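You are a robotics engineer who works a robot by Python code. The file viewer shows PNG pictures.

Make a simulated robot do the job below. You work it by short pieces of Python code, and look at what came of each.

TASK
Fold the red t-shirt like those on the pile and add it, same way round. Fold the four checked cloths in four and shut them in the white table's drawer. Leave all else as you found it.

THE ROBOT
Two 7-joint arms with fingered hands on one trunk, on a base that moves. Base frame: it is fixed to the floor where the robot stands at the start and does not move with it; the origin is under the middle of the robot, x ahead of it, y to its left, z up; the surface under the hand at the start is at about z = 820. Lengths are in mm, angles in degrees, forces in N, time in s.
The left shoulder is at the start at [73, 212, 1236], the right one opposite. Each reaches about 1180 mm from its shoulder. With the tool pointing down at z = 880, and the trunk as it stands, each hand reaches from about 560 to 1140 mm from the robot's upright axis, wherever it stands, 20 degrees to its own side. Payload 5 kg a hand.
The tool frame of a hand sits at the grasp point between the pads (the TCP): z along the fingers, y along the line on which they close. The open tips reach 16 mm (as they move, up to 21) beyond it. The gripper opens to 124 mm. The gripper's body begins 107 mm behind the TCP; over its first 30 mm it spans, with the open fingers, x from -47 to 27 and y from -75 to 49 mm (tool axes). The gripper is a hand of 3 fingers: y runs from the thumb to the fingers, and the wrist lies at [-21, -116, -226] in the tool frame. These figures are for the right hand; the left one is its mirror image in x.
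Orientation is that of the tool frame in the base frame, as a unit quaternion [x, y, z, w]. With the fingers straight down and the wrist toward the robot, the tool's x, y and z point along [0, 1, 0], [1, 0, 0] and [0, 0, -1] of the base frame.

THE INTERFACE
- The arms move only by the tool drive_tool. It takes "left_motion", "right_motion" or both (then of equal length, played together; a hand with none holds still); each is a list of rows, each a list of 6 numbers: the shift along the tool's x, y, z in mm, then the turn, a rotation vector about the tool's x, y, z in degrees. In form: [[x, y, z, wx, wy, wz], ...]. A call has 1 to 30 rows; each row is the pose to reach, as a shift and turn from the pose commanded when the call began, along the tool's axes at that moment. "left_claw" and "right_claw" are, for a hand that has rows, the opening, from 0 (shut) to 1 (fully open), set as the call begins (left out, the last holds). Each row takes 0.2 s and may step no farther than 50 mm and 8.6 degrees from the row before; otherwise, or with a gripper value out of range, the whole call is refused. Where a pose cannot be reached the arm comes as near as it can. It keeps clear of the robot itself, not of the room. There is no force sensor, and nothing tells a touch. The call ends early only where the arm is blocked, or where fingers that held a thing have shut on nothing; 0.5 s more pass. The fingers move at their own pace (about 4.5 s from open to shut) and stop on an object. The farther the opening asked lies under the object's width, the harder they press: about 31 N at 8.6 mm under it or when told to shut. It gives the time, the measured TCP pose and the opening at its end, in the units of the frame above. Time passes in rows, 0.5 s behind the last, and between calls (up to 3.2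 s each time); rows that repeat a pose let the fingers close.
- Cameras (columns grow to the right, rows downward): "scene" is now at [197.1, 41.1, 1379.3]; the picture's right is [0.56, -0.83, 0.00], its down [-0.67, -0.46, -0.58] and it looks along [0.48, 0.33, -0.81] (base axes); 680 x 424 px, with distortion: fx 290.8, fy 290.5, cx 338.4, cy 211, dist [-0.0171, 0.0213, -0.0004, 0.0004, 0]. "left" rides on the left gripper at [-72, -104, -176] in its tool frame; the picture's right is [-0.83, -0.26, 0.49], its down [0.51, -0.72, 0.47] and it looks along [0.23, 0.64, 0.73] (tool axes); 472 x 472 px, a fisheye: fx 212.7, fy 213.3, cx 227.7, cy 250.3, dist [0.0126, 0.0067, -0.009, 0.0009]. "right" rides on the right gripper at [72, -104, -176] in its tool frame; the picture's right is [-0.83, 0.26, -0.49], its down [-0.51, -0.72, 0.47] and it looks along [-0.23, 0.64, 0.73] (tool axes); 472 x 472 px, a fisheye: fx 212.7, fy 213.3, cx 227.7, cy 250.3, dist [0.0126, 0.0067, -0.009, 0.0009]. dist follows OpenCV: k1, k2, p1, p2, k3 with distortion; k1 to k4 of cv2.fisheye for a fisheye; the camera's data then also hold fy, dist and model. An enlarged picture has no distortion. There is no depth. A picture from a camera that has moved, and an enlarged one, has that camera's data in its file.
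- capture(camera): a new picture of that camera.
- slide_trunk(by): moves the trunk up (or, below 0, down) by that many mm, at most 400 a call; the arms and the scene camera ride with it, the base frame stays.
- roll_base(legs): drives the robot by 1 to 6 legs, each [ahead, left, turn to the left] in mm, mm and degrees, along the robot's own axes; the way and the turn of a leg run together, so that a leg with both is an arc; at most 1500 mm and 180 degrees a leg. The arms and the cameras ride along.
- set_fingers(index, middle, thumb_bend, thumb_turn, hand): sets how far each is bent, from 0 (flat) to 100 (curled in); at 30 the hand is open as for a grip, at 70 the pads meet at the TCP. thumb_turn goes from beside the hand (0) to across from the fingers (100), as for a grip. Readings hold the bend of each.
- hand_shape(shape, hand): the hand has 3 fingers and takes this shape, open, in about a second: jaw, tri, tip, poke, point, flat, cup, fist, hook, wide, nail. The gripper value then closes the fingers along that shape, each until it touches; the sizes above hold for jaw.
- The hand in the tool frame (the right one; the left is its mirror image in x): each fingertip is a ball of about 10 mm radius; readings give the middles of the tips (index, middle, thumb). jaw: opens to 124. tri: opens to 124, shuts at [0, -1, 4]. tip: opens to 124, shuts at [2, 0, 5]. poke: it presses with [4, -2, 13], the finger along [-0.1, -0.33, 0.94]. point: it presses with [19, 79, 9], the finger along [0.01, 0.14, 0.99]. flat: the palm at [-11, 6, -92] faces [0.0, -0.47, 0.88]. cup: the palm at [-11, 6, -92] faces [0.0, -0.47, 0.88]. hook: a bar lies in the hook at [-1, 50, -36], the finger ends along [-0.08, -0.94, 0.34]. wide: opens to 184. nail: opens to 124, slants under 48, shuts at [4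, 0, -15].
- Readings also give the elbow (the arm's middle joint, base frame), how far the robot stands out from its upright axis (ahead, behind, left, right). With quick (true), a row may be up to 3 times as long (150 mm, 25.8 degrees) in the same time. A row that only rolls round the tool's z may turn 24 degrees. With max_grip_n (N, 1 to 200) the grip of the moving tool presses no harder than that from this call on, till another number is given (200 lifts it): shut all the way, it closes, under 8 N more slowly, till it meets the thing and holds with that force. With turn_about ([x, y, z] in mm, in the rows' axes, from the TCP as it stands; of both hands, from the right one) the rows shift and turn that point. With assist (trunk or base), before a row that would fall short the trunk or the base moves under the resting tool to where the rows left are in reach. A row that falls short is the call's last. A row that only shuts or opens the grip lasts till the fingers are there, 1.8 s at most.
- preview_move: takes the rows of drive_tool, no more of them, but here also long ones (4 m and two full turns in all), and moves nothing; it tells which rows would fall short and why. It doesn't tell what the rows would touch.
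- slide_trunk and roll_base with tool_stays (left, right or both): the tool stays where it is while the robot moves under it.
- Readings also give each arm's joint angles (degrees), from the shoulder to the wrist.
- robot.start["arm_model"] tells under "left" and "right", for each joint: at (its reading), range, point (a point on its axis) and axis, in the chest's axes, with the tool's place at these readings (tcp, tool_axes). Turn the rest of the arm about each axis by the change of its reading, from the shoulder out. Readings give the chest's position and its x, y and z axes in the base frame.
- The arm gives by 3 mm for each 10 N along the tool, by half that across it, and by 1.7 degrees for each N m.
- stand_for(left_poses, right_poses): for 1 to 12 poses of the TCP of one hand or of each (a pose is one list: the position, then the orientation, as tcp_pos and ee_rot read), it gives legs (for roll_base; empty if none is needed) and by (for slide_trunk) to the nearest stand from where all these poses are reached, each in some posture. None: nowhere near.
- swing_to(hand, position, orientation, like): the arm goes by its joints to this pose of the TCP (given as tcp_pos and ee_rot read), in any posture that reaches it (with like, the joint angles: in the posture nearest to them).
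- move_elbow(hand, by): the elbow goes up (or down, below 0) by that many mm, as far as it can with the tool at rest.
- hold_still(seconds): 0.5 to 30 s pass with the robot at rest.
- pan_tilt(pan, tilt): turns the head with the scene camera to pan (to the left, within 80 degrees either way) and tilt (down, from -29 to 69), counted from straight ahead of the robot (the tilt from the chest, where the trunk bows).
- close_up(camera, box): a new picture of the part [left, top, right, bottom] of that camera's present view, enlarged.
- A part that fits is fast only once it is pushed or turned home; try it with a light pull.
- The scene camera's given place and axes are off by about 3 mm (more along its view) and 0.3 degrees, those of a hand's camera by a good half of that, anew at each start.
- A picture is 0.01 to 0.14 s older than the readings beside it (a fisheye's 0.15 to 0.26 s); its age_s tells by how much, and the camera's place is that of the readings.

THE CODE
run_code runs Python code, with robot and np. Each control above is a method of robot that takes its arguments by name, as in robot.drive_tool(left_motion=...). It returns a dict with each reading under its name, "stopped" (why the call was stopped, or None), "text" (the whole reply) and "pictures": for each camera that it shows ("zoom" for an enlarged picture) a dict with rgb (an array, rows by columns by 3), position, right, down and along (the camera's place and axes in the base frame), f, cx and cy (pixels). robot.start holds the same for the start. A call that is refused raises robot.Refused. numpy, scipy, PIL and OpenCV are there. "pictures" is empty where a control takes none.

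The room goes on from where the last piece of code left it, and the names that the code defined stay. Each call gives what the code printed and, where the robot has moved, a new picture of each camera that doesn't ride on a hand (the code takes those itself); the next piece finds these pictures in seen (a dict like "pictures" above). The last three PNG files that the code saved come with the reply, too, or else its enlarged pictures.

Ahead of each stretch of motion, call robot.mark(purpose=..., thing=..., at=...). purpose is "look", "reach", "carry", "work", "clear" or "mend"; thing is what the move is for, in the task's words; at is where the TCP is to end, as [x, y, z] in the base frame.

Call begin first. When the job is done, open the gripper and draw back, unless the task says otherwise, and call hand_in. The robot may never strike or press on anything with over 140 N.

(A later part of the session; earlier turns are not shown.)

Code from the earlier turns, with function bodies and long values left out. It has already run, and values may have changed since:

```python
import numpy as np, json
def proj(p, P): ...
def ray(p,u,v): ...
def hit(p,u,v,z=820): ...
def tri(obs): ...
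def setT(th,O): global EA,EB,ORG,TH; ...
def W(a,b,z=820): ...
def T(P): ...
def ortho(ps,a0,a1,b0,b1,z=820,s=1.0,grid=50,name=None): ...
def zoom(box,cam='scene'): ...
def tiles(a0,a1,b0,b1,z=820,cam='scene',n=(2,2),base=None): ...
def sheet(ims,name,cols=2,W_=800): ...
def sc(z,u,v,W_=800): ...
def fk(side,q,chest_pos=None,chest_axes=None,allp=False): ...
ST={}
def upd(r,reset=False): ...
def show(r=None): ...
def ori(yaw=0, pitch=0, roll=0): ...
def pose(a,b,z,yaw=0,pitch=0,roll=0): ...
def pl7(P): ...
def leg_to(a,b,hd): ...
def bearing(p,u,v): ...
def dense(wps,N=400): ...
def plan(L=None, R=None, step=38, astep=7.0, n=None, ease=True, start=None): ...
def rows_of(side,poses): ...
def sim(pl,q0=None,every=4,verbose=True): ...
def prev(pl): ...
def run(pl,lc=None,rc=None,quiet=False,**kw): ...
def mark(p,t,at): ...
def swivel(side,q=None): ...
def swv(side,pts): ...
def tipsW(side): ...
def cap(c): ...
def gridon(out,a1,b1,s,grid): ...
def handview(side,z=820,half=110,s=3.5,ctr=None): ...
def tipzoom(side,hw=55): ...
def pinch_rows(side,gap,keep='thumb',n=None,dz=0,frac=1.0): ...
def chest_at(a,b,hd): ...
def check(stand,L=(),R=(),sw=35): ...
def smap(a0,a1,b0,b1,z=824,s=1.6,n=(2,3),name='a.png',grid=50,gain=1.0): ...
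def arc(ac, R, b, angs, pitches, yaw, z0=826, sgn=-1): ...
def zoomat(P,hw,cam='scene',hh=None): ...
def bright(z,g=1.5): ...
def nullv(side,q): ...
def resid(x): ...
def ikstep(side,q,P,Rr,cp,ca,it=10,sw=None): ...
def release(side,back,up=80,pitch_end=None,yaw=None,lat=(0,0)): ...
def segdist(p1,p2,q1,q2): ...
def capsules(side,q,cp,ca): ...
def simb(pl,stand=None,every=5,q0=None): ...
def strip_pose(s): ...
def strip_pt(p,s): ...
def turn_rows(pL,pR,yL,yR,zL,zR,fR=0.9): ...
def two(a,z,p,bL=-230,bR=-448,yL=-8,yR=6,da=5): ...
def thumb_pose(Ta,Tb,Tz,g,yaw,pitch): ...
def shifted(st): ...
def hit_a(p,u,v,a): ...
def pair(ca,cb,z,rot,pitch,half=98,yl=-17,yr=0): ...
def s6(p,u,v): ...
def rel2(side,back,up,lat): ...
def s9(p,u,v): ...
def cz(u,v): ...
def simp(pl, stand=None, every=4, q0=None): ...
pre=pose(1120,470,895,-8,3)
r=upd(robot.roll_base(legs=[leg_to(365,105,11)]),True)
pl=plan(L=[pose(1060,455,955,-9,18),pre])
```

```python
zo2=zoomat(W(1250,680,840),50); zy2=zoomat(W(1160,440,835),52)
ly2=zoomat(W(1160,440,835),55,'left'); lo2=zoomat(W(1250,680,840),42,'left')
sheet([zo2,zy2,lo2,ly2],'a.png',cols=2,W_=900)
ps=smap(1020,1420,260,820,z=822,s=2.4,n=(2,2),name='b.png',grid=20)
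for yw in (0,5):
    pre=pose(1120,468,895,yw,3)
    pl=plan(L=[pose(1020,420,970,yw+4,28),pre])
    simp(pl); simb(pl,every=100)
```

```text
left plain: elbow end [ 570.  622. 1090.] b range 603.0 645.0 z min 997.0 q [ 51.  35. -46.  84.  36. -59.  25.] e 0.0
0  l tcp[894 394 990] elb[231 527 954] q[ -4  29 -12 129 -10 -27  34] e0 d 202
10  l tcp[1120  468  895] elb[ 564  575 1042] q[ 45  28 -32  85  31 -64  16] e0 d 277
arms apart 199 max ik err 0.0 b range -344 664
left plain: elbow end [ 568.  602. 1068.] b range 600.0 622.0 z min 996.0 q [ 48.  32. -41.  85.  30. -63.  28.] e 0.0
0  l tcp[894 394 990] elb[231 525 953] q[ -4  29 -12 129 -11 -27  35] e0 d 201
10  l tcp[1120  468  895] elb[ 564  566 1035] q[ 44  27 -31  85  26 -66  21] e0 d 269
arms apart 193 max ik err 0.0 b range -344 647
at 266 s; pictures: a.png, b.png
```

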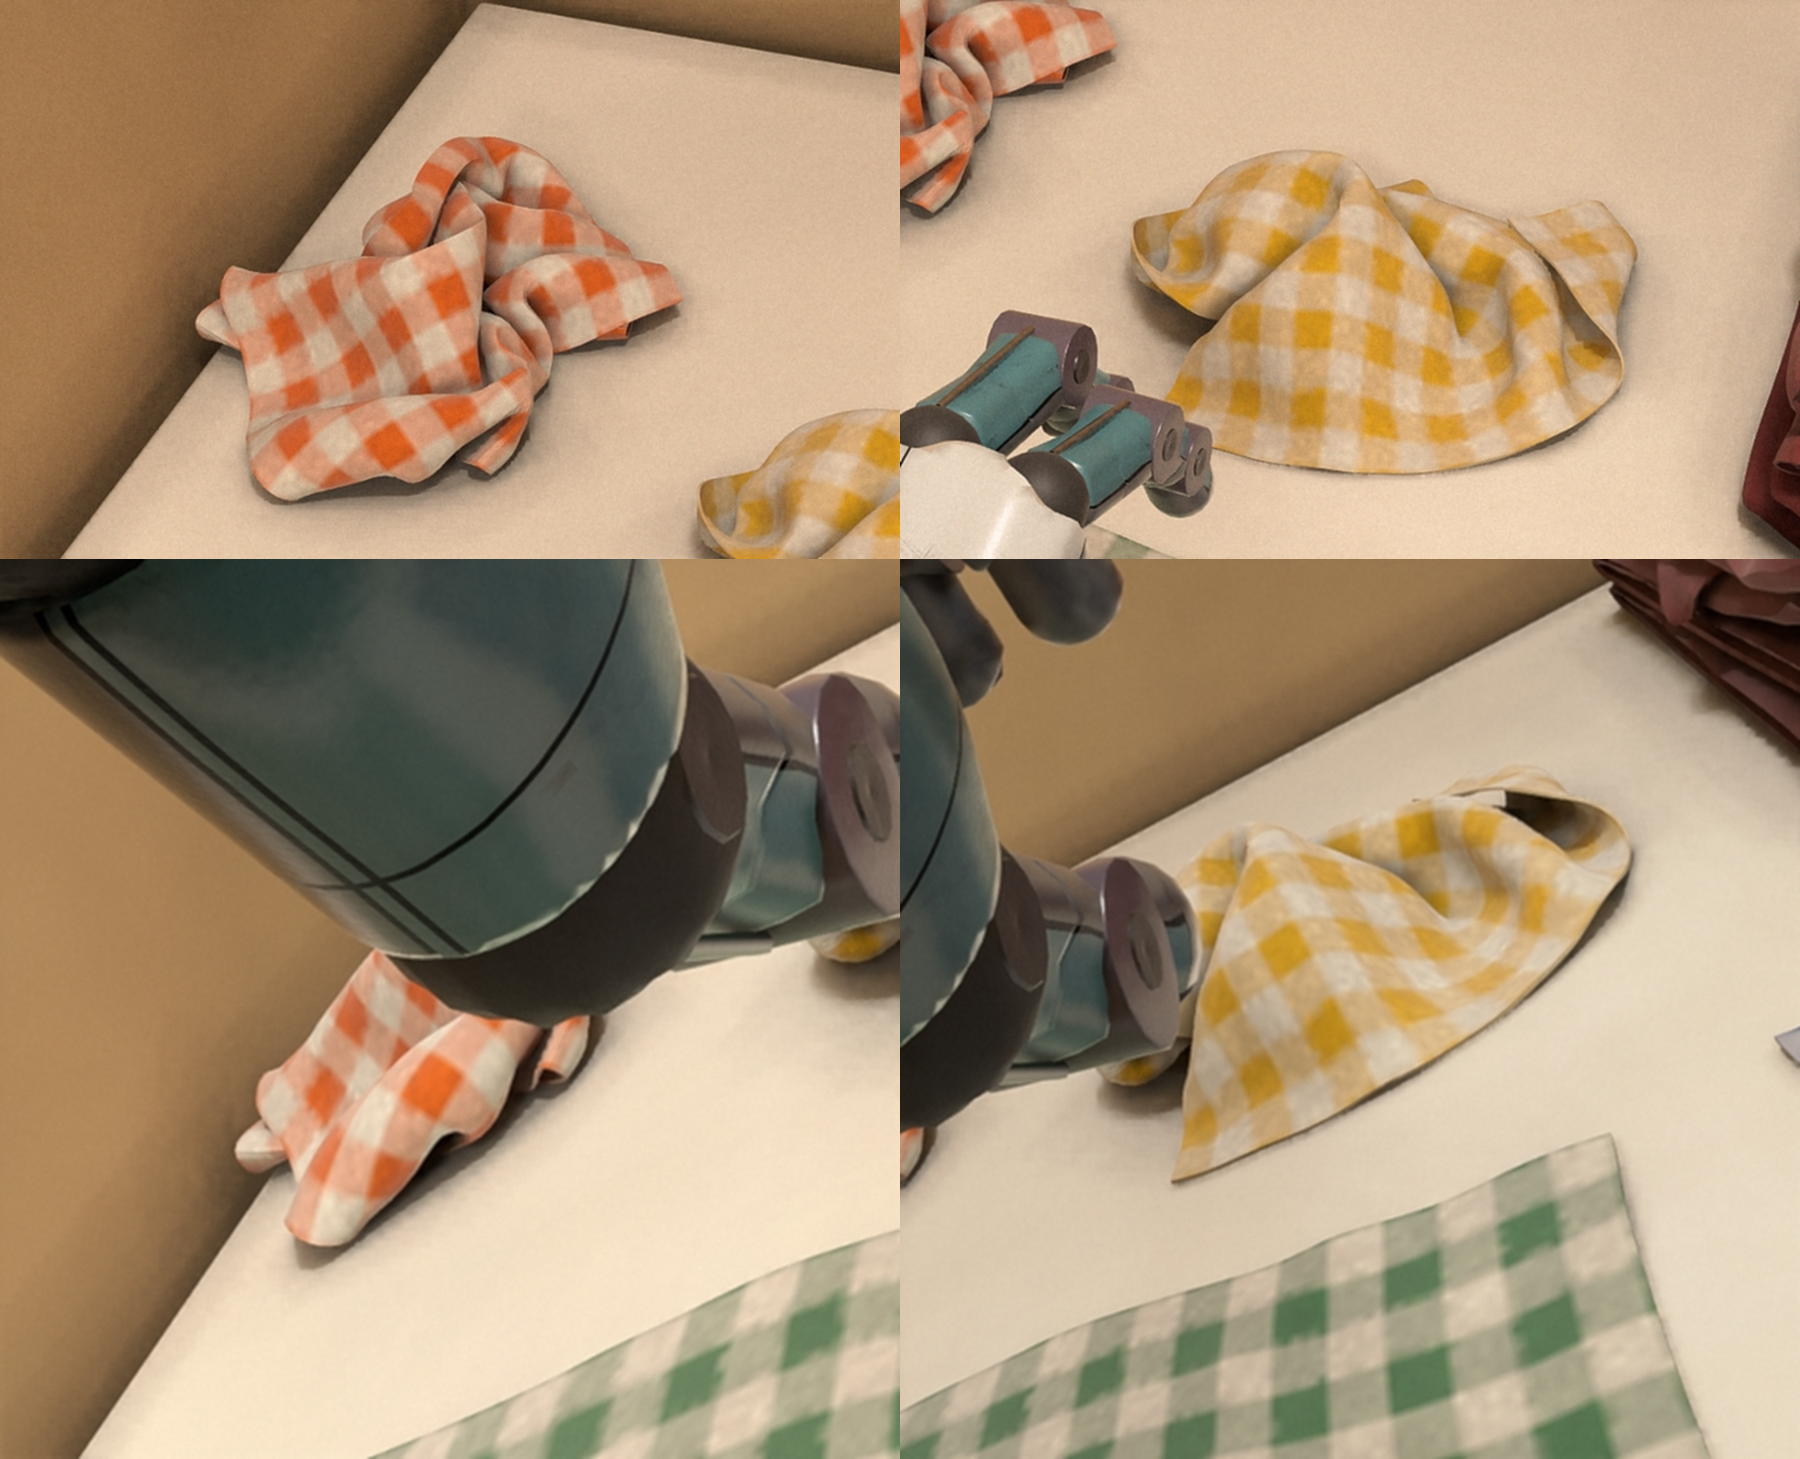

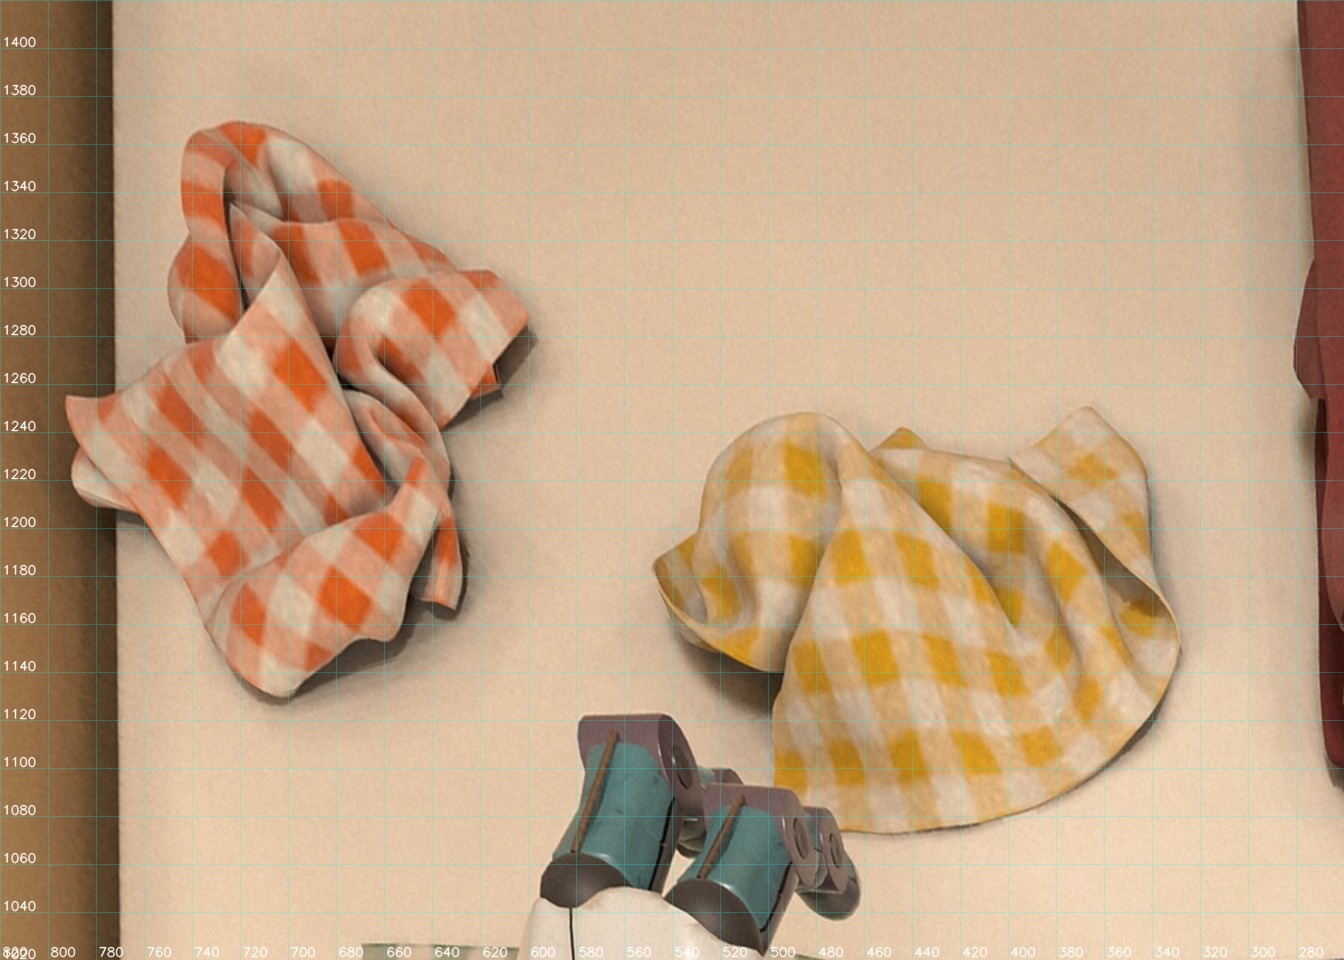

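```python
pre=pose(1098,451,885,72,2)
pl=plan(L=[pose(1020,420,965,30,24),pre],astep=7.5)
pl_d=plan(L=[pose(1098,451,836,72,2)],start={'left':pre})
full={'left':pl['left']+pl_d['left']}
simp(full); simb(full,every=4); prev(full); print(len(pl['left']))
```

```text
left plain: elbow end [604. 373. 981.] b range 373.0 592.0 z min 948.0 q [ 40.   2. -17.  75. -28. -93.  71.] e 0.0
0  l tcp[890 394 990] elb[225 517 951] q[ -5  28 -11 130 -12 -27  36] e0 d 199
4  l tcp[943 403 985] elb[314 536 947] q[  8  29 -20 126 -18 -48  46] e0 d 174
8  l tcp[1019  420  965] elb[462 501 949] q[ 26  21 -27 114 -18 -77  49] e0 d 157
12  l tcp[1073  437  928] elb[558 446 970] q[ 36  12 -27  96 -21 -93  62] e0 d 174
16  l tcp[1094  448  895] elb[605 423 993] q[ 42   8 -25  83 -20 -99  71] e0 d 188
20  l tcp[1098  451  836] elb[608 415 992] q[ 42   7 -25  75 -19 -96  77] e0 d 178
arms apart 157 max ik err 0.0 b range -344 606
preview: every row is in reach
19
at 266 s; pictures: scene
```

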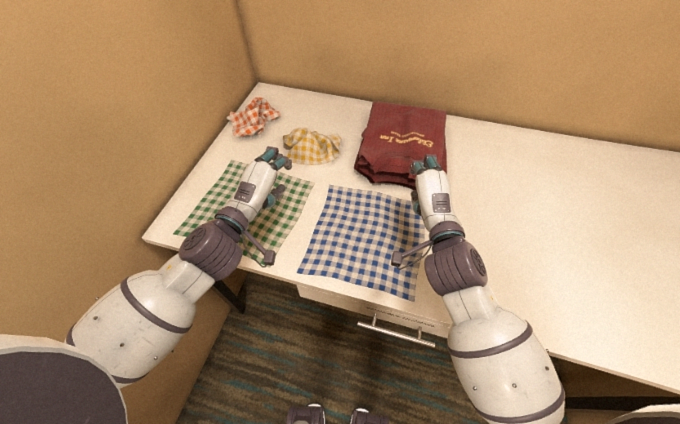

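```python
pre=pose(1098,451,868,72,2)
pl=plan(L=[pose(1020,420,960,32,22),pose(1088,447,905,65,5),pre],astep=7.8,step=42)
mark('reach','yellow checked cloth',pose(1098,451,836,72,2))
r=run(pl,lc=0.385)
im,pz=handview('left',z=822,half=100,s=4)
sheet([im,bright(tipzoom('left',75),1.1)],'a.png',W_=800)
```

```text
left tcp [1097.3  450.5  868.4] err [-0.7 -0.5  0.4] rot err [0.3 0.1 0.3] gap 47.5 elb [612. 408. 995.] q [42.4, 5.9, -22.8, 77.6, -20.9, -98.4, 73.3]
    tips [[-9.3, 32.6, 4.9], [16.4, 33.2, 5.7], [-0.9, -34.8, 2.3]] bend [55.0, 55.0, 55.0, 100.0]
right tcp [956.2  73.2 990.5] err [-0.8 -0.2  0.7] rot err [0. 0. 0.] gap 39.5 elb [ 386. -274.  927.] q [-3.8, 21.4, -16.6, 129.6, -30.4, -32.7, 44.1]
    tips [[9.1, 28.2, 4.7], [-16.5, 27.5, 5.0], [-0.2, -30.2, 3.5]] bend [58.0, 58.0, 57.0, 100.0]
t 270.3 base [363. 104.] 11.2 out [840.0, 260.0, 330.0, 460.0] chest [ 354.  104. 1376.] trunk [-556.0, 8.0] head [4.9, 55.9]
at 270 s; pictures: scene, a.png
```

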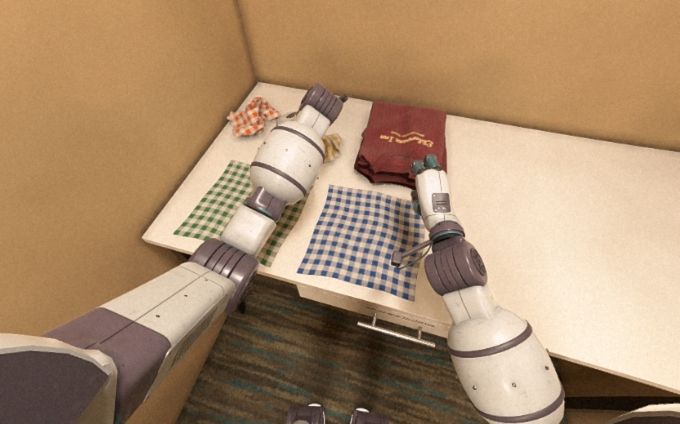

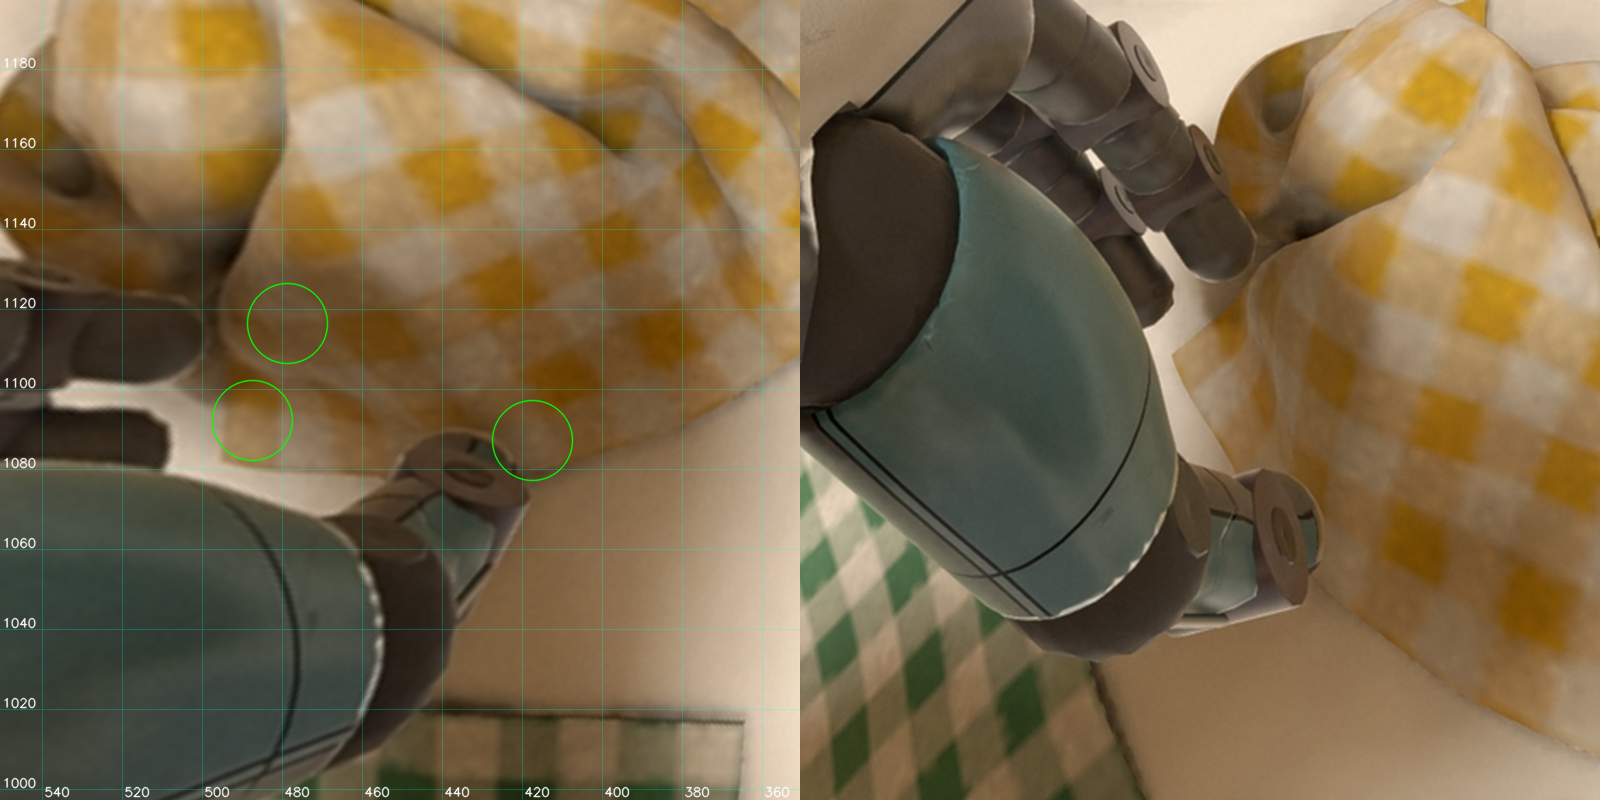

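```python
g=pose(1101,448,835.5,74,2)
r=run(plan(L=[g],n=4))
t1=tipzoom('left',75)
mark('work','yellow checked cloth',g)
r=run({'left':[g]*10},lc=0)
t2=tipzoom('left',75)
mark('carry','yellow checked cloth',pose(1095,445,885,70,4))
r=run(plan(L=[pose(1095,445,885,70,4)],n=4))
t3=tipzoom('left',75)
sheet([t1,t2,t3],'a.png',cols=3,W_=620)
```

```text
left tcp [1099.9  446.7  837.6] err [-1.1 -1.3  2.1] rot err [0.4 0.  0.2] gap 47.5 elb [612. 397. 993.] q [42.0, 4.6, -22.6, 73.4, -22.2, -96.0, 76.5]
    tips [[-9.3, 32.6, 4.9], [16.4, 33.2, 5.7], [-0.7, -34.2, 3.1]] bend [55.0, 55.0, 55.0, 100.0]
right tcp [955.6  72.9 990.4] err [-1.5 -0.5  0.6] rot err [0. 0. 0.] gap 39.5 elb [ 386. -274.  927.] q [-3.9, 21.4, -16.6, 129.6, -30.4, -32.7, 44.2]
    tips [[9.1, 28.2, 4.7], [-16.5, 27.5, 5.0], [-0.2, -30.2, 3.5]] bend [58.0, 58.0, 57.0, 100.0]
t 271.6 base [363. 104.] 11.2 out [840.0, 260.0, 320.0, 460.0] chest [ 353.  103. 1376.] trunk [-556.0, 8.0] head [4.9, 55.9]
left tcp [1100.1  446.9  837.8] err [-0.9 -1.1  2.3] rot err [0.3 0.  0.2] gap 0.0 elb [612. 397. 993.] q [42.0, 4.6, -22.7, 73.5, -22.3, -96.0, 76.5]
    tips [[-8.7, 4.6, 5.4], [11.5, 2.2, 4.6], [-2.2, -10.4, 3.8]] bend [70.0, 71.0, 70.0, 100.0]
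right tcp [955.9  72.9 990.5] err [-1.2 -0.5  0.7] rot err [0. 0. 0.] gap 39.5 elb [ 386. -274.  927.] q [-3.8, 21.4, -16.6, 129.6, -30.4, -32.7, 44.1]
    tips [[9.1, 28.2, 4.7], [-16.5, 27.5, 5.0], [-0.2, -30.2, 3.5]] bend [58.0, 58.0, 57.0, 100.0]
t 276.1 base [363. 104.] 11.2 out [840.0, 260.0, 320.0, 460.0] chest [ 353.  103. 1376.] trunk [-556.0, 8.0] head [4.9, 55.9]
left tcp [1094.1  444.1  884.9] err [-0.9 -0.9 -0.1] rot err [-0.   0.1 -0.1] gap 0.0 elb [609. 411. 993.] q [42.1, 6.5, -24.6, 80.5, -21.9, -99.5, 72.4]
    tips [[-8.3, 4.5, 5.4], [11.5, 2.2, 4.6], [-2.2, -10.4, 3.8]] bend [70.0, 71.0, 70.0, 100.0]
right tcp [956.3  73.  990.5] err [-0.8 -0.3  0.7] rot err [0. 0. 0.] gap 39.5 elb [ 387. -274.  927.] q [-3.8, 21.4, -16.6, 129.7, -30.4, -32.7, 44.1]
    tips [[9.1, 28.2, 4.7], [-16.5, 27.5, 5.0], [-0.2, -30.2, 3.5]] bend [58.0, 58.0, 57.0, 100.0]
t 278.2 base [363. 104.] 11.2 out [830.0, 260.0, 330.0, 460.0] chest [ 354.  104. 1376.] trunk [-556.0, 8.0] head [4.9, 55.9]
at 278 s; pictures: scene, a.png
```

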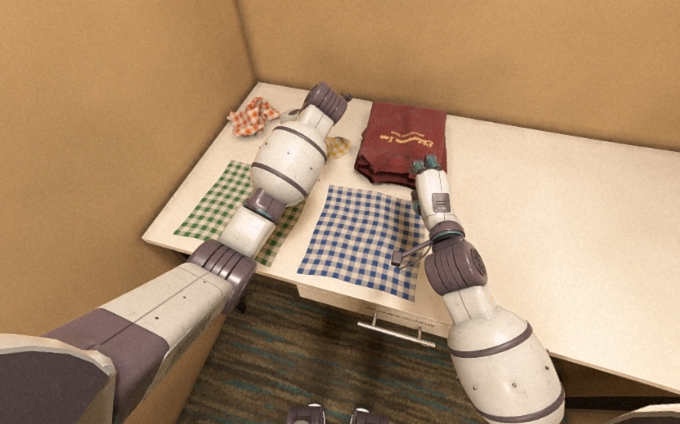

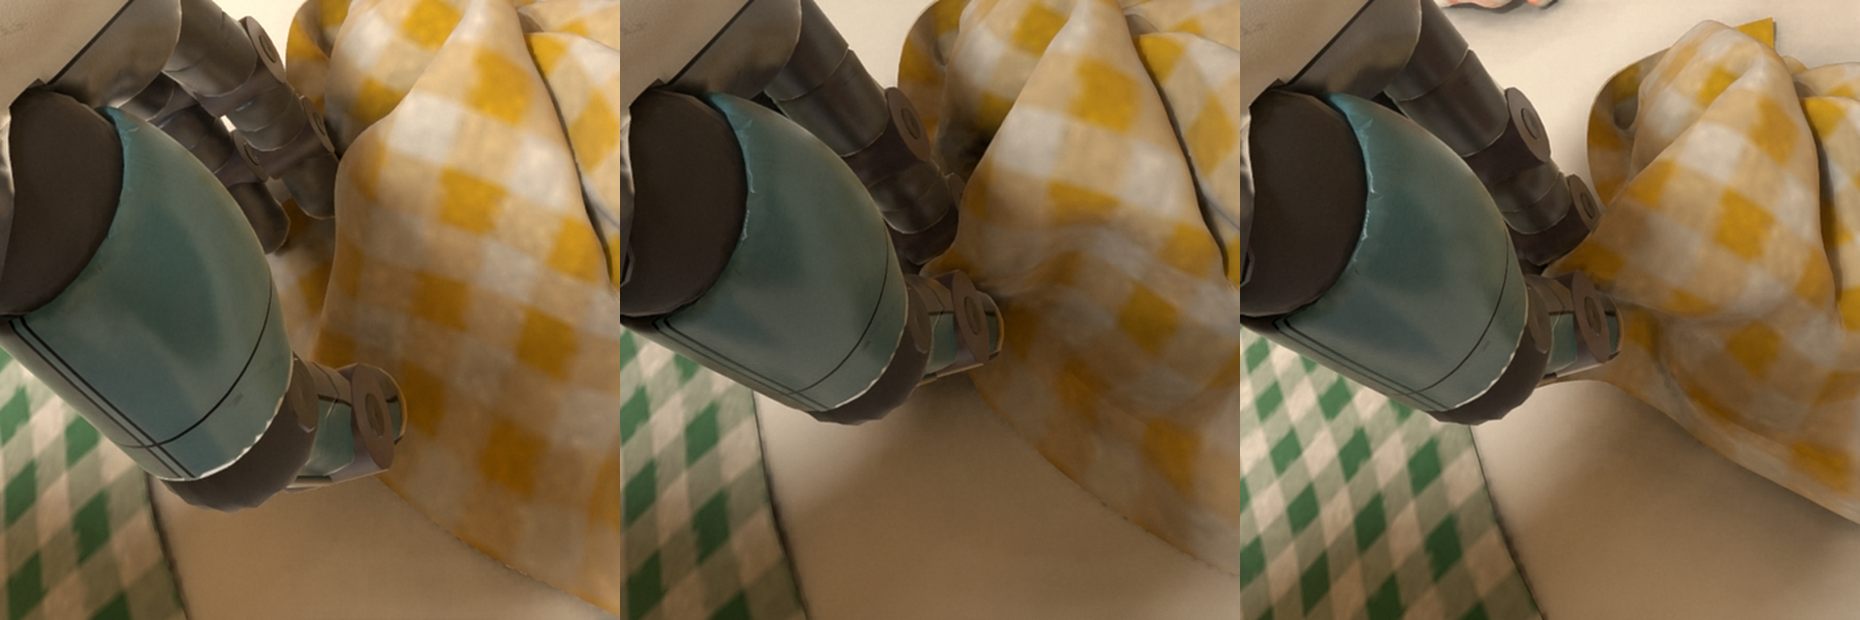

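```python
end=pose(1010,335,1285,5,38)
pl=plan(L=[pose(1080,430,1010,55,12),pose(1050,390,1170,28,26),end],step=40)
simp(pl); simb(pl,every=6); prev(pl)
mark('carry','yellow checked cloth',end)
r=run(pl)
z1=zoomat(W(1020,335,1060),130); rr=zoomat(W(1020,335,1080),110,'right'); ll=cap('left')
sheet([z1,rr,ll],'a.png',cols=3,W_=640)
```

```text
left plain: elbow end [ 596.  555. 1052.] b range 416.0 555.0 z min 993.0 q [ 48.  24. -26. 131.   8. -86.  33.] e 0.0
0  l tcp[1094  444  896] elb[607 417 994] q[  42    7  -25   82  -21 -100   71] e0 d 180
6  l tcp[1078  427 1025] elb[599 438 994] q[  42   10  -26  100  -22 -101   54] e0 d 195
12  l tcp[1037  372 1216] elb[ 595  511 1023] q[ 45  19 -26 124  -5 -92  35] e0 d 269
17  l tcp[1010  335 1285] elb[ 596  552 1050] q[ 48  24 -26 131   8 -86  32] e0 d 283
arms apart 180 max ik err 0.0 b range -344 622
preview: every row is in reach
left tcp [1008.6  334.7 1285.4] err [-1.4 -0.3  0.4] rot err [-0.2 -0.1  0.1] gap 0.0 elb [ 594.  555. 1052.] q [47.9, 24.4, -25.9, 131.2, 7.8, -85.3, 33.0]
    tips [[-8.3, 5.0, 4.3], [11.0, 3.4, 4.8], [-0.4, -11.3, 4.2]] bend [70.0, 71.0, 70.0, 100.0]
right tcp [956.2  73.  990.6] err [-0.9 -0.4  0.8] rot err [0. 0. 0.] gap 39.5 elb [ 387. -274.  927.] q [-3.8, 21.4, -16.5, 129.6, -30.4, -32.7, 44.2]
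    tips [[9.1, 28.2, 4.7], [-16.5, 27.5, 5.0], [-0.2, -30.2, 3.5]] bend [58.0, 58.0, 57.0, 100.0]
t 282.1 base [363. 104.] 11.2 out [710.0, 260.0, 480.0, 460.0] chest [ 354.  104. 1376.] trunk [-556.0, 8.0] head [4.9, 55.9]
at 282 s; pictures: scene, a.png
```

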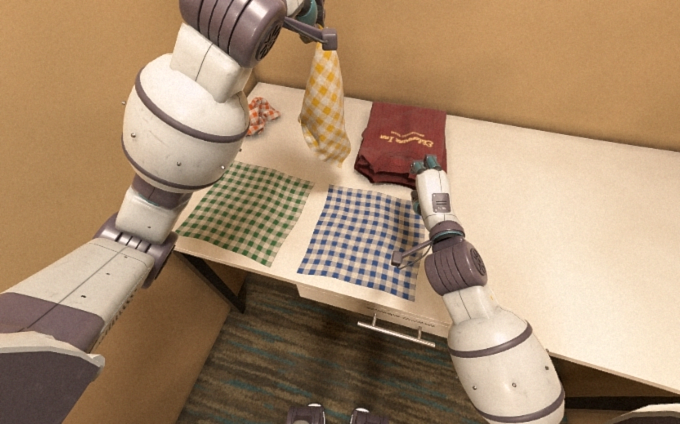

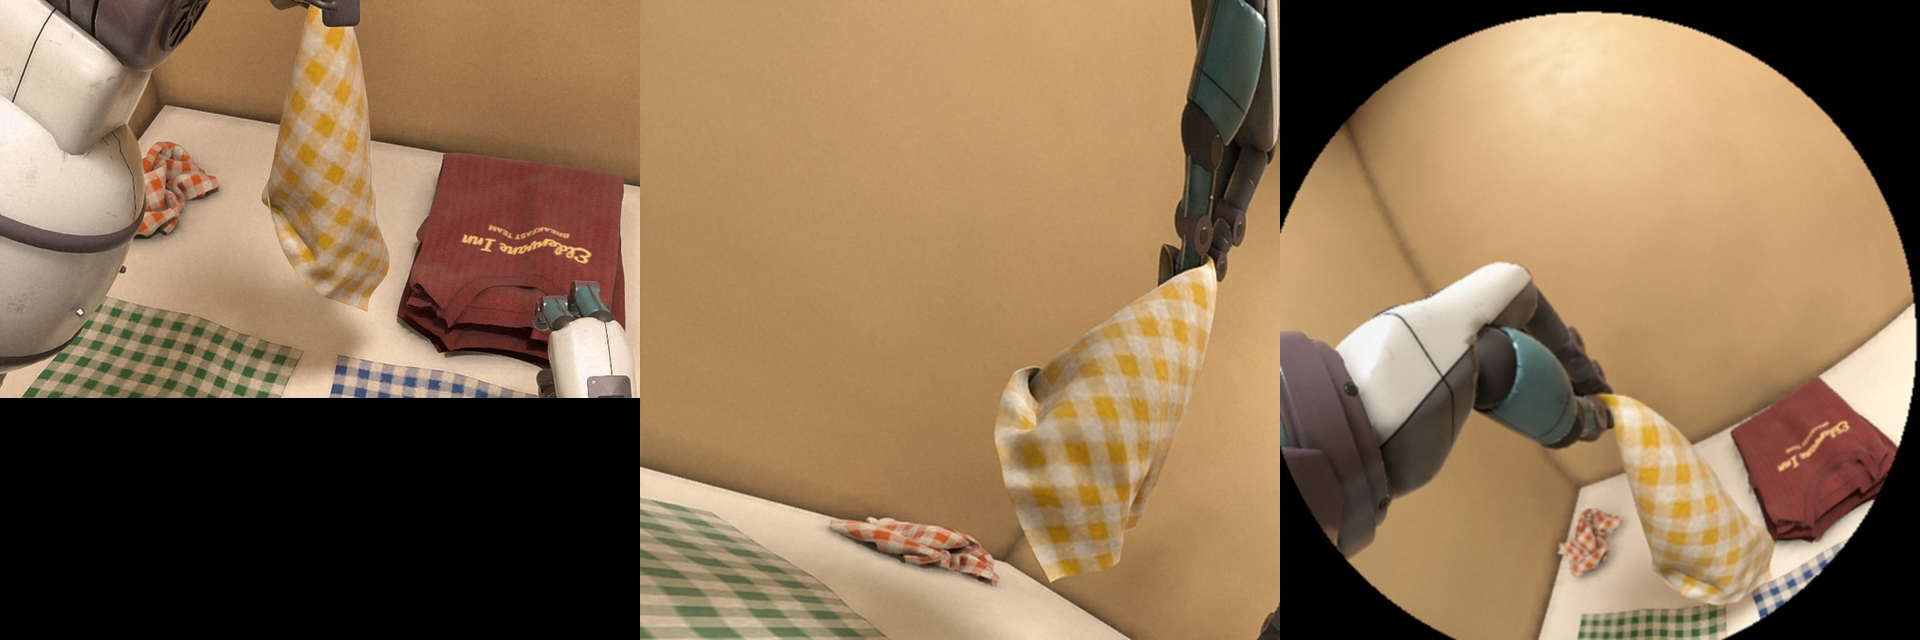

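```python
z1=zoomat(W(1020,335,1010),62,hh=55); rr=zoomat(W(1020,335,1020),62,'right'); ll=zoomat(W(1020,335,1040),75,'left')
sheet([z1,rr,ll],'a.png',cols=3,W_=660)
```

```text
at 286 s; pictures: a.png
```

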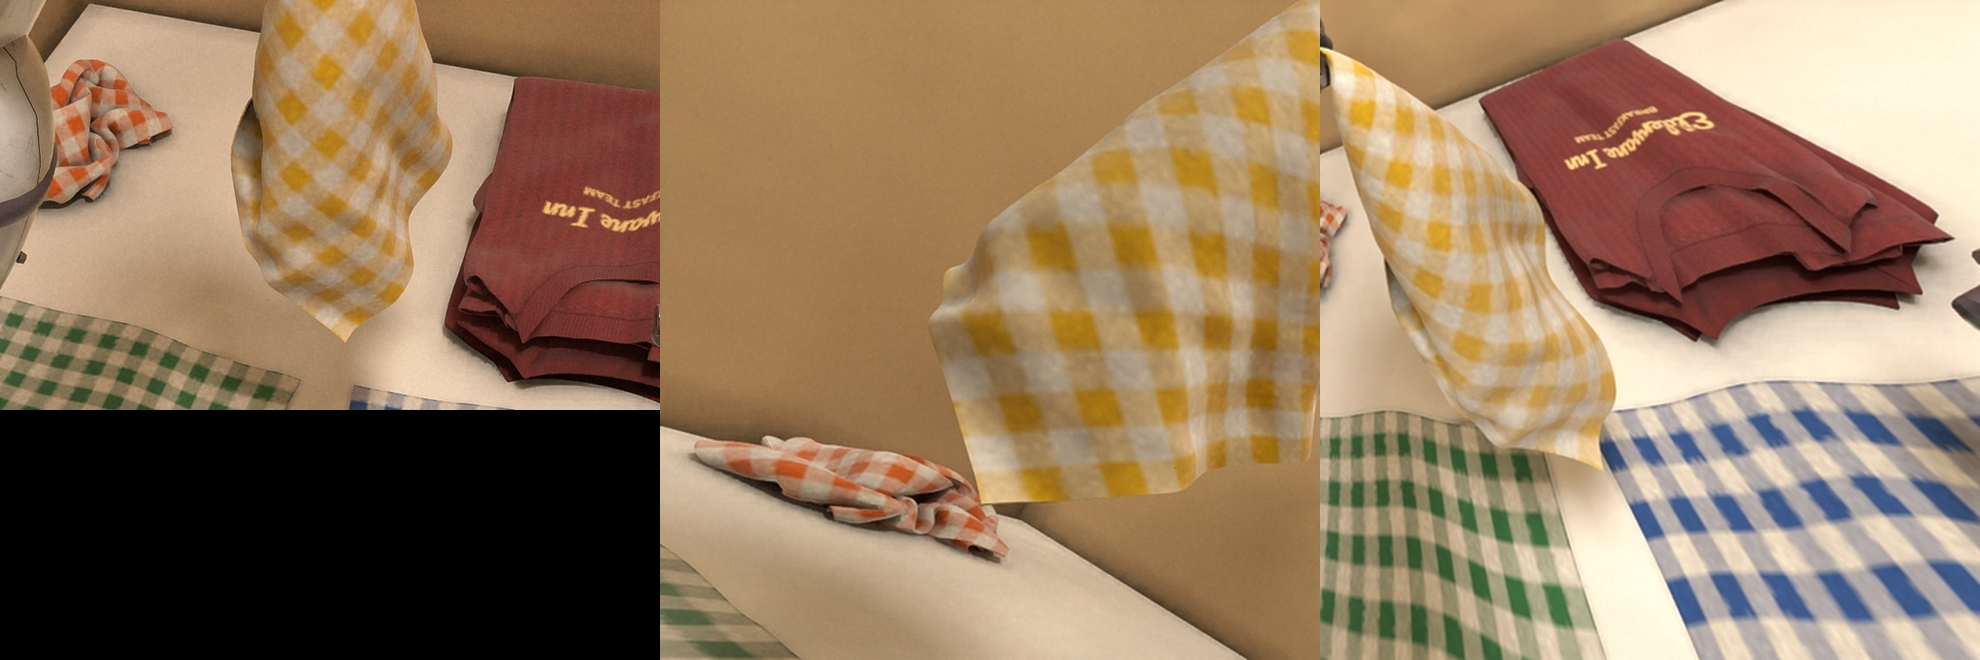

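```python
def s66(p,u,v): return sc(p,u,v,660)
X,e=tri([s66(z1,345,342),s66(rr,321,502),s66(ll,283,471)]); print('tip',T(X).round(),np.round(e,1))
S2=(235,-170,0)
sh=shifted(S2); print(T(sh['left'][0]).round(),T(sh['right'][0]).round())
Lp=pose(960,-80,1295,-50,30); 
for Rp in (pose(950,-270,1040,0,0,-75),pose(950,-270,1040,0,0,75),pose(950,-270,1040,20,0,-60)):
    print(T(Rp[1].apply([0,0,1])).round(2),T(Rp[1].apply([0,1,0])).round(2),'cam',T(Rp[0]+Rp[1].apply([72,-104,-176])).round(),'wrist',T(Rp[0]+Rp[1].apply([-21,-116,-226])).round())
```

```text
tip [947. 302. 965.] [4.  4.2 1.6]
[ 915.  -69. 1285.] [ 812. -315.  990.]
[ 0.   -0.97 -0.26] [ 1.  0. -0.] cam [ 846.  -81. 1016.] wrist [ 834.  -57. 1119.]
[-0.    0.97 -0.26] [1. 0. 0.] cam [ 846. -421. 1155.] wrist [ 834. -494. 1078.]
[ 0.3  -0.81 -0.5 ] [0.94 0.34 0.  ] cam [ 788. -129. 1066.] wrist [ 778. -136. 1171.]
at 286 s; pictures: none, as the robot has not moved
```

```python
mark('carry','yellow checked cloth',sh['left'])
r=upd(robot.roll_base(legs=[leg_to(*S2)]),True); show(r)
Lp=pose(965,-70,1290,-55,25); Rp=pose(965,-320,1030,0,10,70)
pl=plan(L=[Lp],R=[Rp],astep=6.5)
simp(pl); simb(pl,every=6); prev(pl)
```

```text
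left tcp [ 910.5  -62.8 1285. ] err [0. 0. 0.] rot err [0. 0. 0.] gap 0.0 elb [ 544.  231. 1051.] q [47.9, 24.4, -25.8, 131.1, 7.9, -85.2, 33.0]
    tips [[-8.3, 5.0, 4.3], [11.0, 3.4, 4.8], [-0.4, -11.3, 4.2]] bend [70.0, 71.0, 70.0, 100.0]
right tcp [ 809.7 -310.1  990.3] err [0. 0. 0.] rot err [0. 0. 0.] gap 39.5 elb [ 185. -545.  927.] q [-3.8, 21.4, -16.6, 129.6, -30.4, -32.7, 44.1]
    tips [[9.1, 28.2, 4.7], [-16.5, 27.5, 5.0], [-0.2, -30.2, 3.5]] bend [58.0, 58.0, 57.0, 100.0]
t 288.9 base [ 233. -165.] 0.3 out [710.0, 260.0, 480.0, 460.0] chest [ 223. -168. 1376.] trunk [-556.0, 7.0] head [4.9, 55.9]
left plain: elbow end [ 592.  279. 1145.] b range 234.0 288.0 z min 1053.0 q [ 61.  31. -23. 102.  73. -75. -13.] e 0.0
right plain: elbow end [ 421. -725. 1090.] b range -727.0 -553.0 z min 928.0 q [ 35.  49. -38.  99.  86. -18.  42.] e 0.0
0  l tcp[ 912  -63 1285] elb[ 544  234 1053] q[ 48  25 -25 131  10 -84  32] e0 r tcp[ 813 -310  991] elb[ 205 -581  939] q[ -1  26 -19 130 -32 -36  51] e0 d 283
6  l tcp[ 927  -65 1287] elb[ 546  289 1095] q[ 52  32 -25 125  30 -75  26] e0 r tcp[ 857 -313 1002] elb[ 266 -617  956] q[  6  31 -16 126  -1 -37  52] e0 d 283
12  l tcp[ 952  -68 1289] elb[ 563  326 1157] q[ 60  38 -29 111  63 -66   4] e0 r tcp[ 928 -318 1021] elb[ 366 -695 1032] q[ 22  43 -24 110  45 -27  58] e0 d 283
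18  l tcp[ 965  -70 1290] elb[ 584  316 1177] q[ 65  36 -30 102  78 -68 -11] e0 r tcp[ 965 -320 1030] elb[ 416 -716 1076] q[ 33  47 -35  99  85 -20  41] e0 d 283
arms apart 283 max ik err 0.0 b range -787 396
preview: every row is in reach
at 289 s; pictures: scene
```

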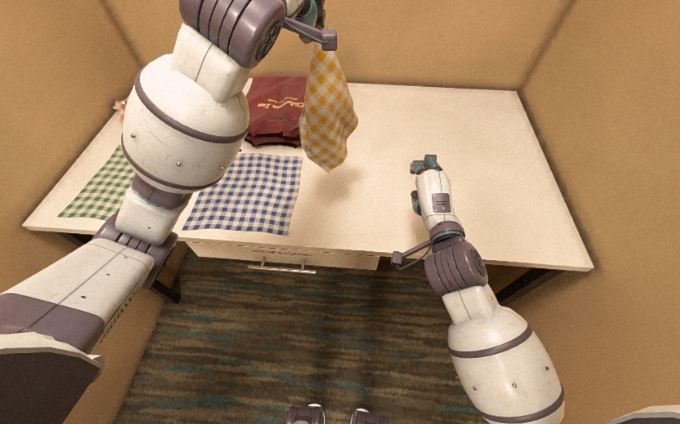

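```python
Lp=pose(965,5,1290,-55,25); Rp=pose(945,-225,1030,0,15,62)
pl=plan(L=[Lp],R=[Rp],astep=6.5)
simp(pl); simb(pl,every=0)
mark('reach','yellow checked cloth',Rp)
r=run(pl,rc=0.45)
```

```text
left plain: elbow end [ 566.  319. 1152.] b range 236.0 323.0 z min 1053.0 q [ 60.  36. -19. 100.  80. -76. -18.] e 0.0
right plain: elbow end [ 398. -596.  973.] b range -597.0 -550.0 z min 927.0 q [ 25.  29. -22. 109.  42. -37.  60.] e 0.0
arms apart 272 max ik err 0.0 b range -709 426
left tcp [ 965.6    5.4 1289.9] err [ 0.6  0.4 -0.1] rot err [-0.1  0.  -0.2] gap 0.0 elb [ 567.  317. 1149.] q [59.4, 35.5, -18.3, 100.3, 79.3, -76.2, -18.4]
    tips [[-8.3, 5.0, 4.3], [11.0, 3.4, 4.8], [-0.1, -11.9, 4.0]] bend [70.0, 71.0, 70.0, 100.0]
right tcp [ 945.5 -224.4 1028.8] err [ 0.5  0.6 -1.2] rot err [-0.1 -0.1 -0.1] gap 55.5 elb [ 398. -594.  971.] q [24.5, 28.5, -21.5, 108.5, 41.5, -37.6, 60.1]
    tips [[9.1, 36.7, 5.6], [-16.3, 37.8, 4.8], [0.0, -39.2, 3.1]] bend [52.0, 52.0, 53.0, 100.0]
t 293.8 base [ 233. -165.] 0.3 out [780.0, 260.0, 570.0, 520.0] chest [ 224. -167. 1376.] trunk [-556.0, 7.0] head [4.9, 55.9]
at 294 s; pictures: scene
```

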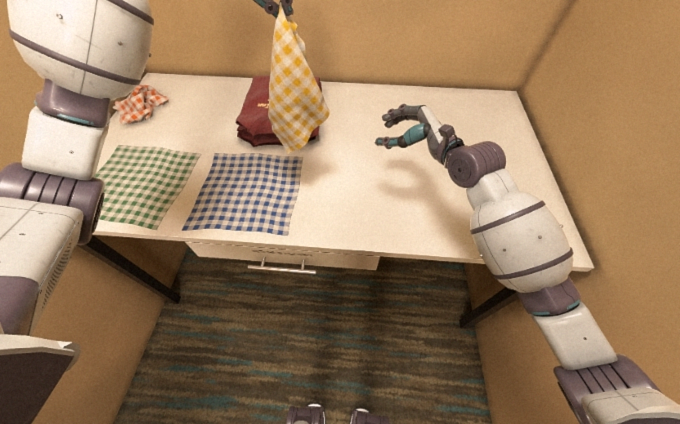

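```python
c=W(975,-15,1060)
z1=zoomat(c,90,hh=70); rr=zoomat(c,110,'right'); ll=zoomat(c,85,'left')
sheet([z1,rr,ll],'a.png',cols=3,W_=660)
```

```text
at 294 s; pictures: a.png
```

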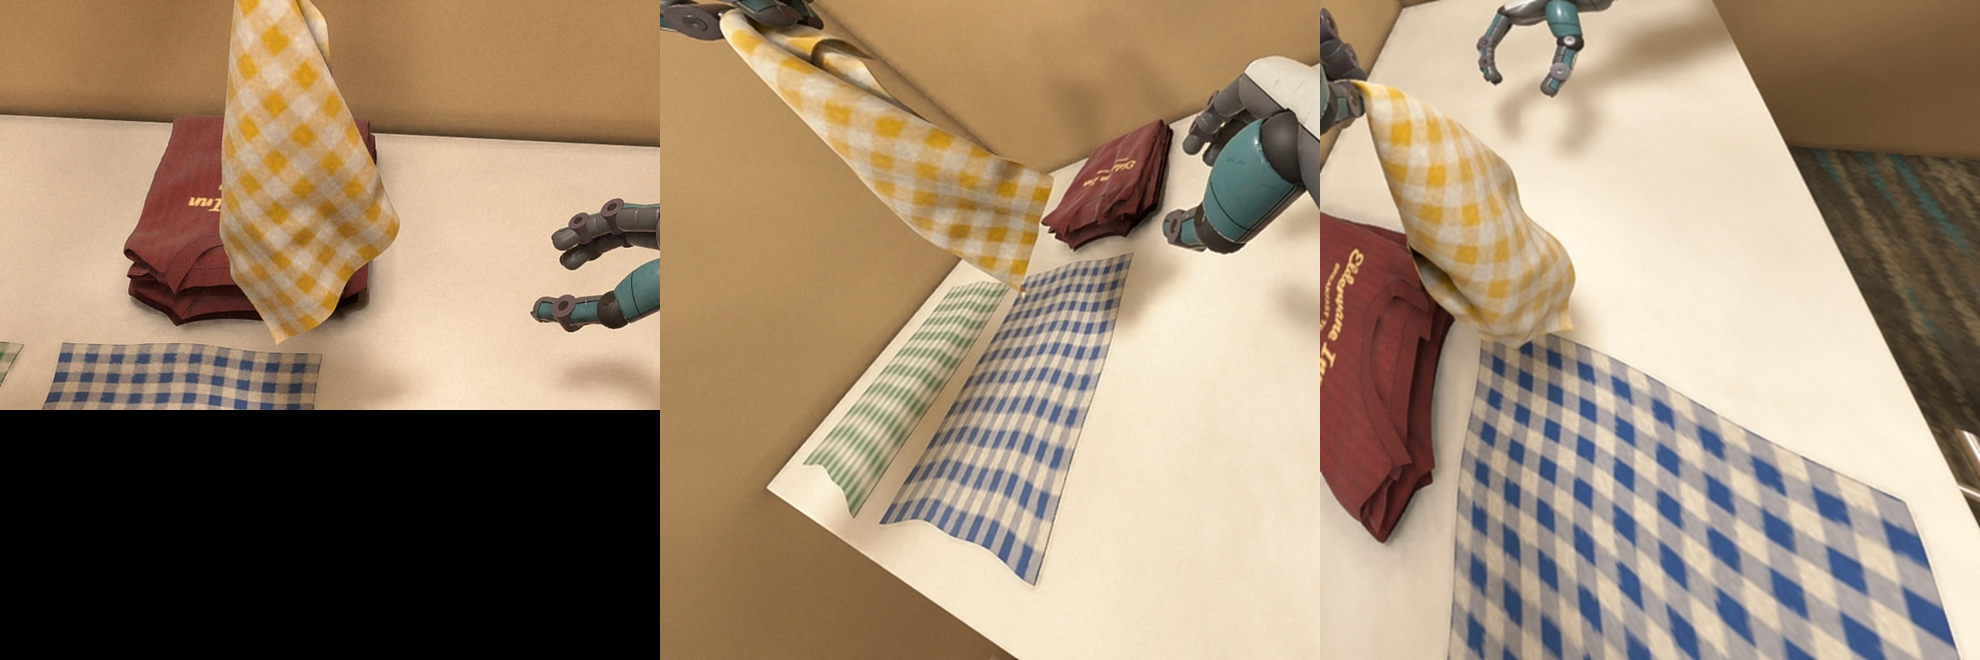

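```python
zt=zoomat(W(975,0,1220),55); zb=zoomat(W(975,-30,1020),55)
rt=zoomat(W(985,0,1210),50,'right'); rb=zoomat(W(975,-40,1020),45,'right')
sheet([zt,zb,rt,rb],'a.png',cols=2,W_=800)
```

```text
at 294 s; pictures: a.png
```

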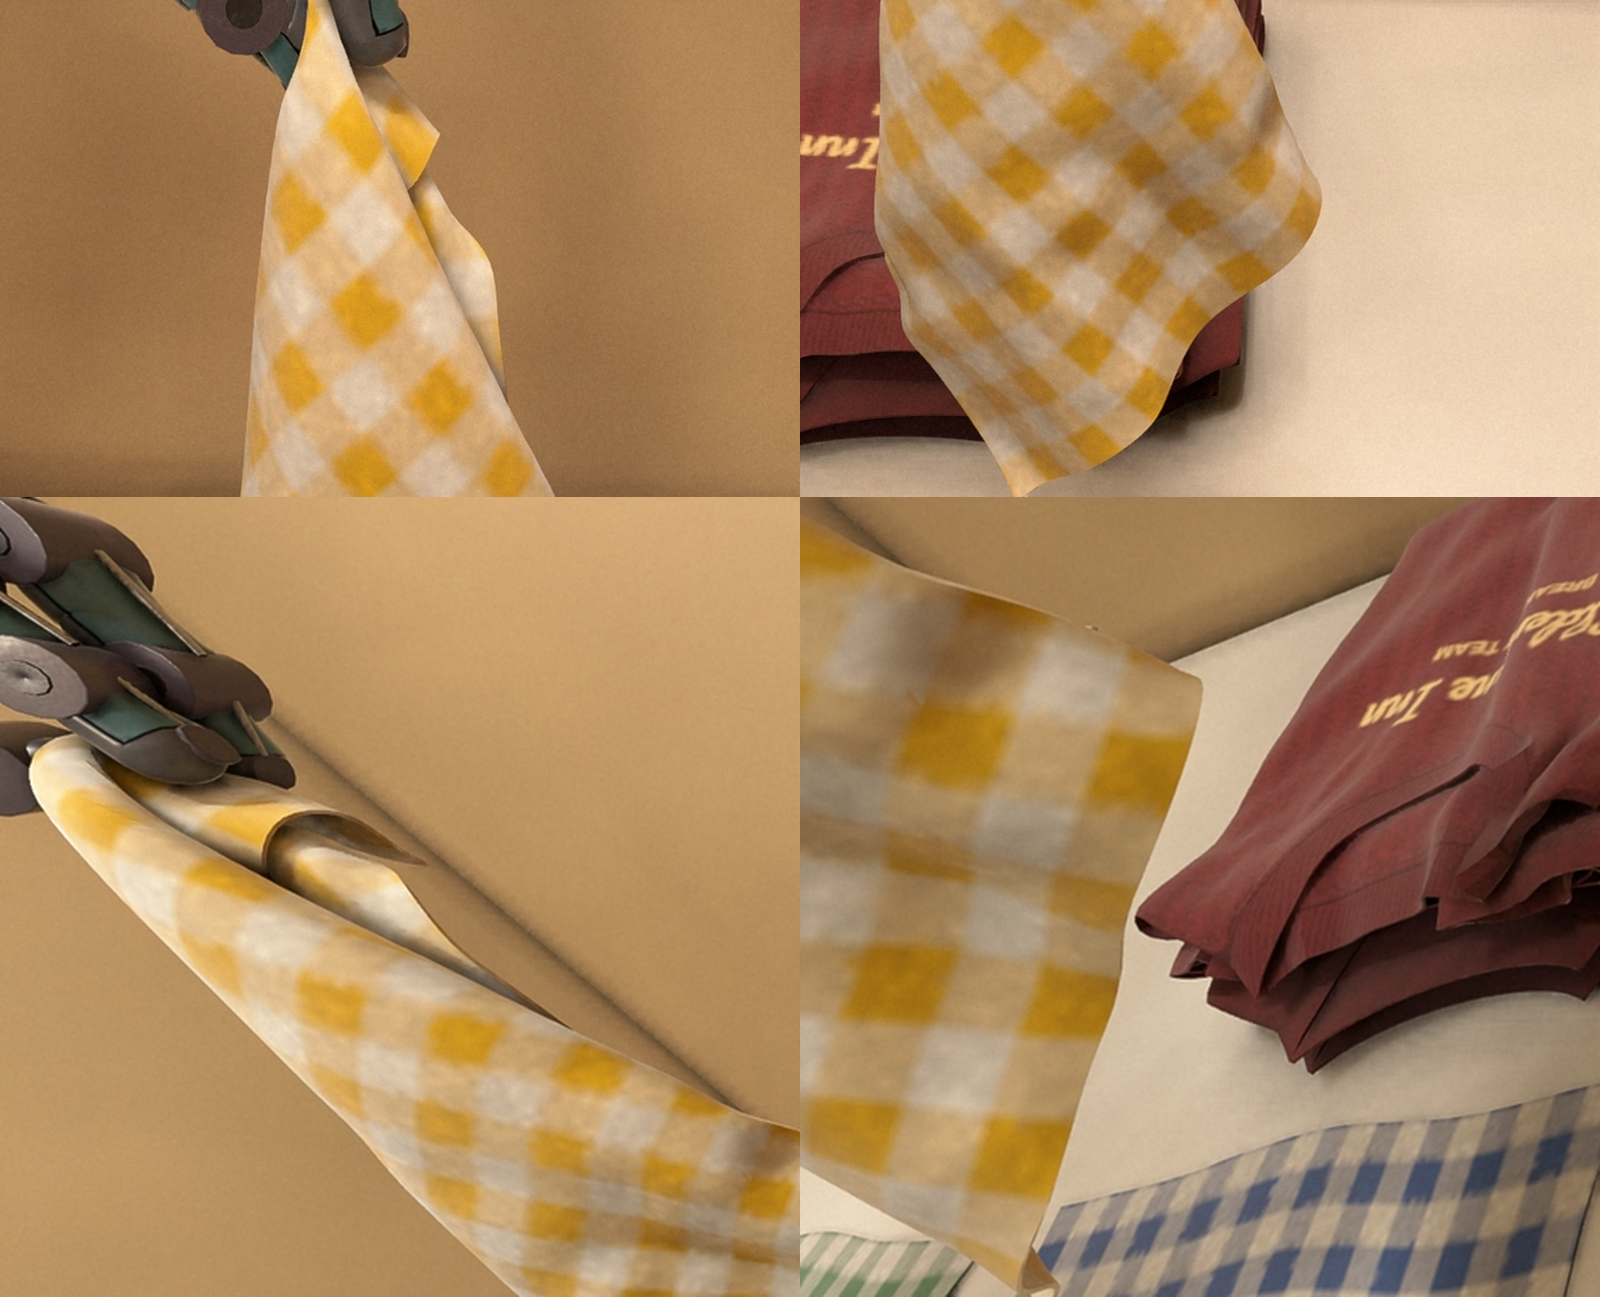

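```python
for Lp in (pose(950,15,1260,-115,10),pose(930,20,1260,-125,0),pose(950,15,1260,-105,15)):
    pl=plan(L=[Lp],astep=7.5)
    simp(pl); simb(pl,every=100); prev(pl)
```

```text
left plain: elbow end [ 659.  244. 1248.] b range 243.0 315.0 z min 1152.0 q [  78.   26.  -33.   68.  103. -115.  -69.] e 2.3
0  l tcp[ 964    5 1289] elb[ 560  346 1179] q[ 63  40 -25  99  86 -72 -20] e0 d 272
12  l tcp[ 950   15 1260] elb[ 660  243 1246] q[  78   26  -32   68  102 -115  -69] e5 d 256
arms apart 256 max ik err 4.5 b range -664 416
preview: every row is in reach
left plain: elbow end [ 655.  271. 1287.] b range 258.0 316.0 z min 1152.0 q [  84.   31.  -46.   73.  106. -115.  -75.] e 3.3
0  l tcp[ 964    5 1289] elb[ 560  346 1179] q[ 63  40 -25  99  85 -72 -20] e0 d 272
15  l tcp[ 930   20 1260] elb[ 660  256 1269] q[  81   28  -40   73  102 -115  -75] e27 d 253
arms apart 253 max ik err 27.5 b range -664 416
preview: every row is in reach
left plain: elbow end [ 644.  256. 1220.] b range 256.0 315.0 z min 1151.0 q [  74.   28.  -27.   72.  102. -109.  -61.] e 0.0
0  l tcp[ 964    5 1289] elb[ 560  347 1179] q[ 63  40 -25  99  86 -71 -20] e0 d 272
10  l tcp[ 950   15 1260] elb[ 642  264 1226] q[  75   29  -30   72  104 -108  -61] e0 d 258
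arms apart 258 max ik err 0.0 b range -664 417
preview: every row is in reach
at 294 s; pictures: scene
```

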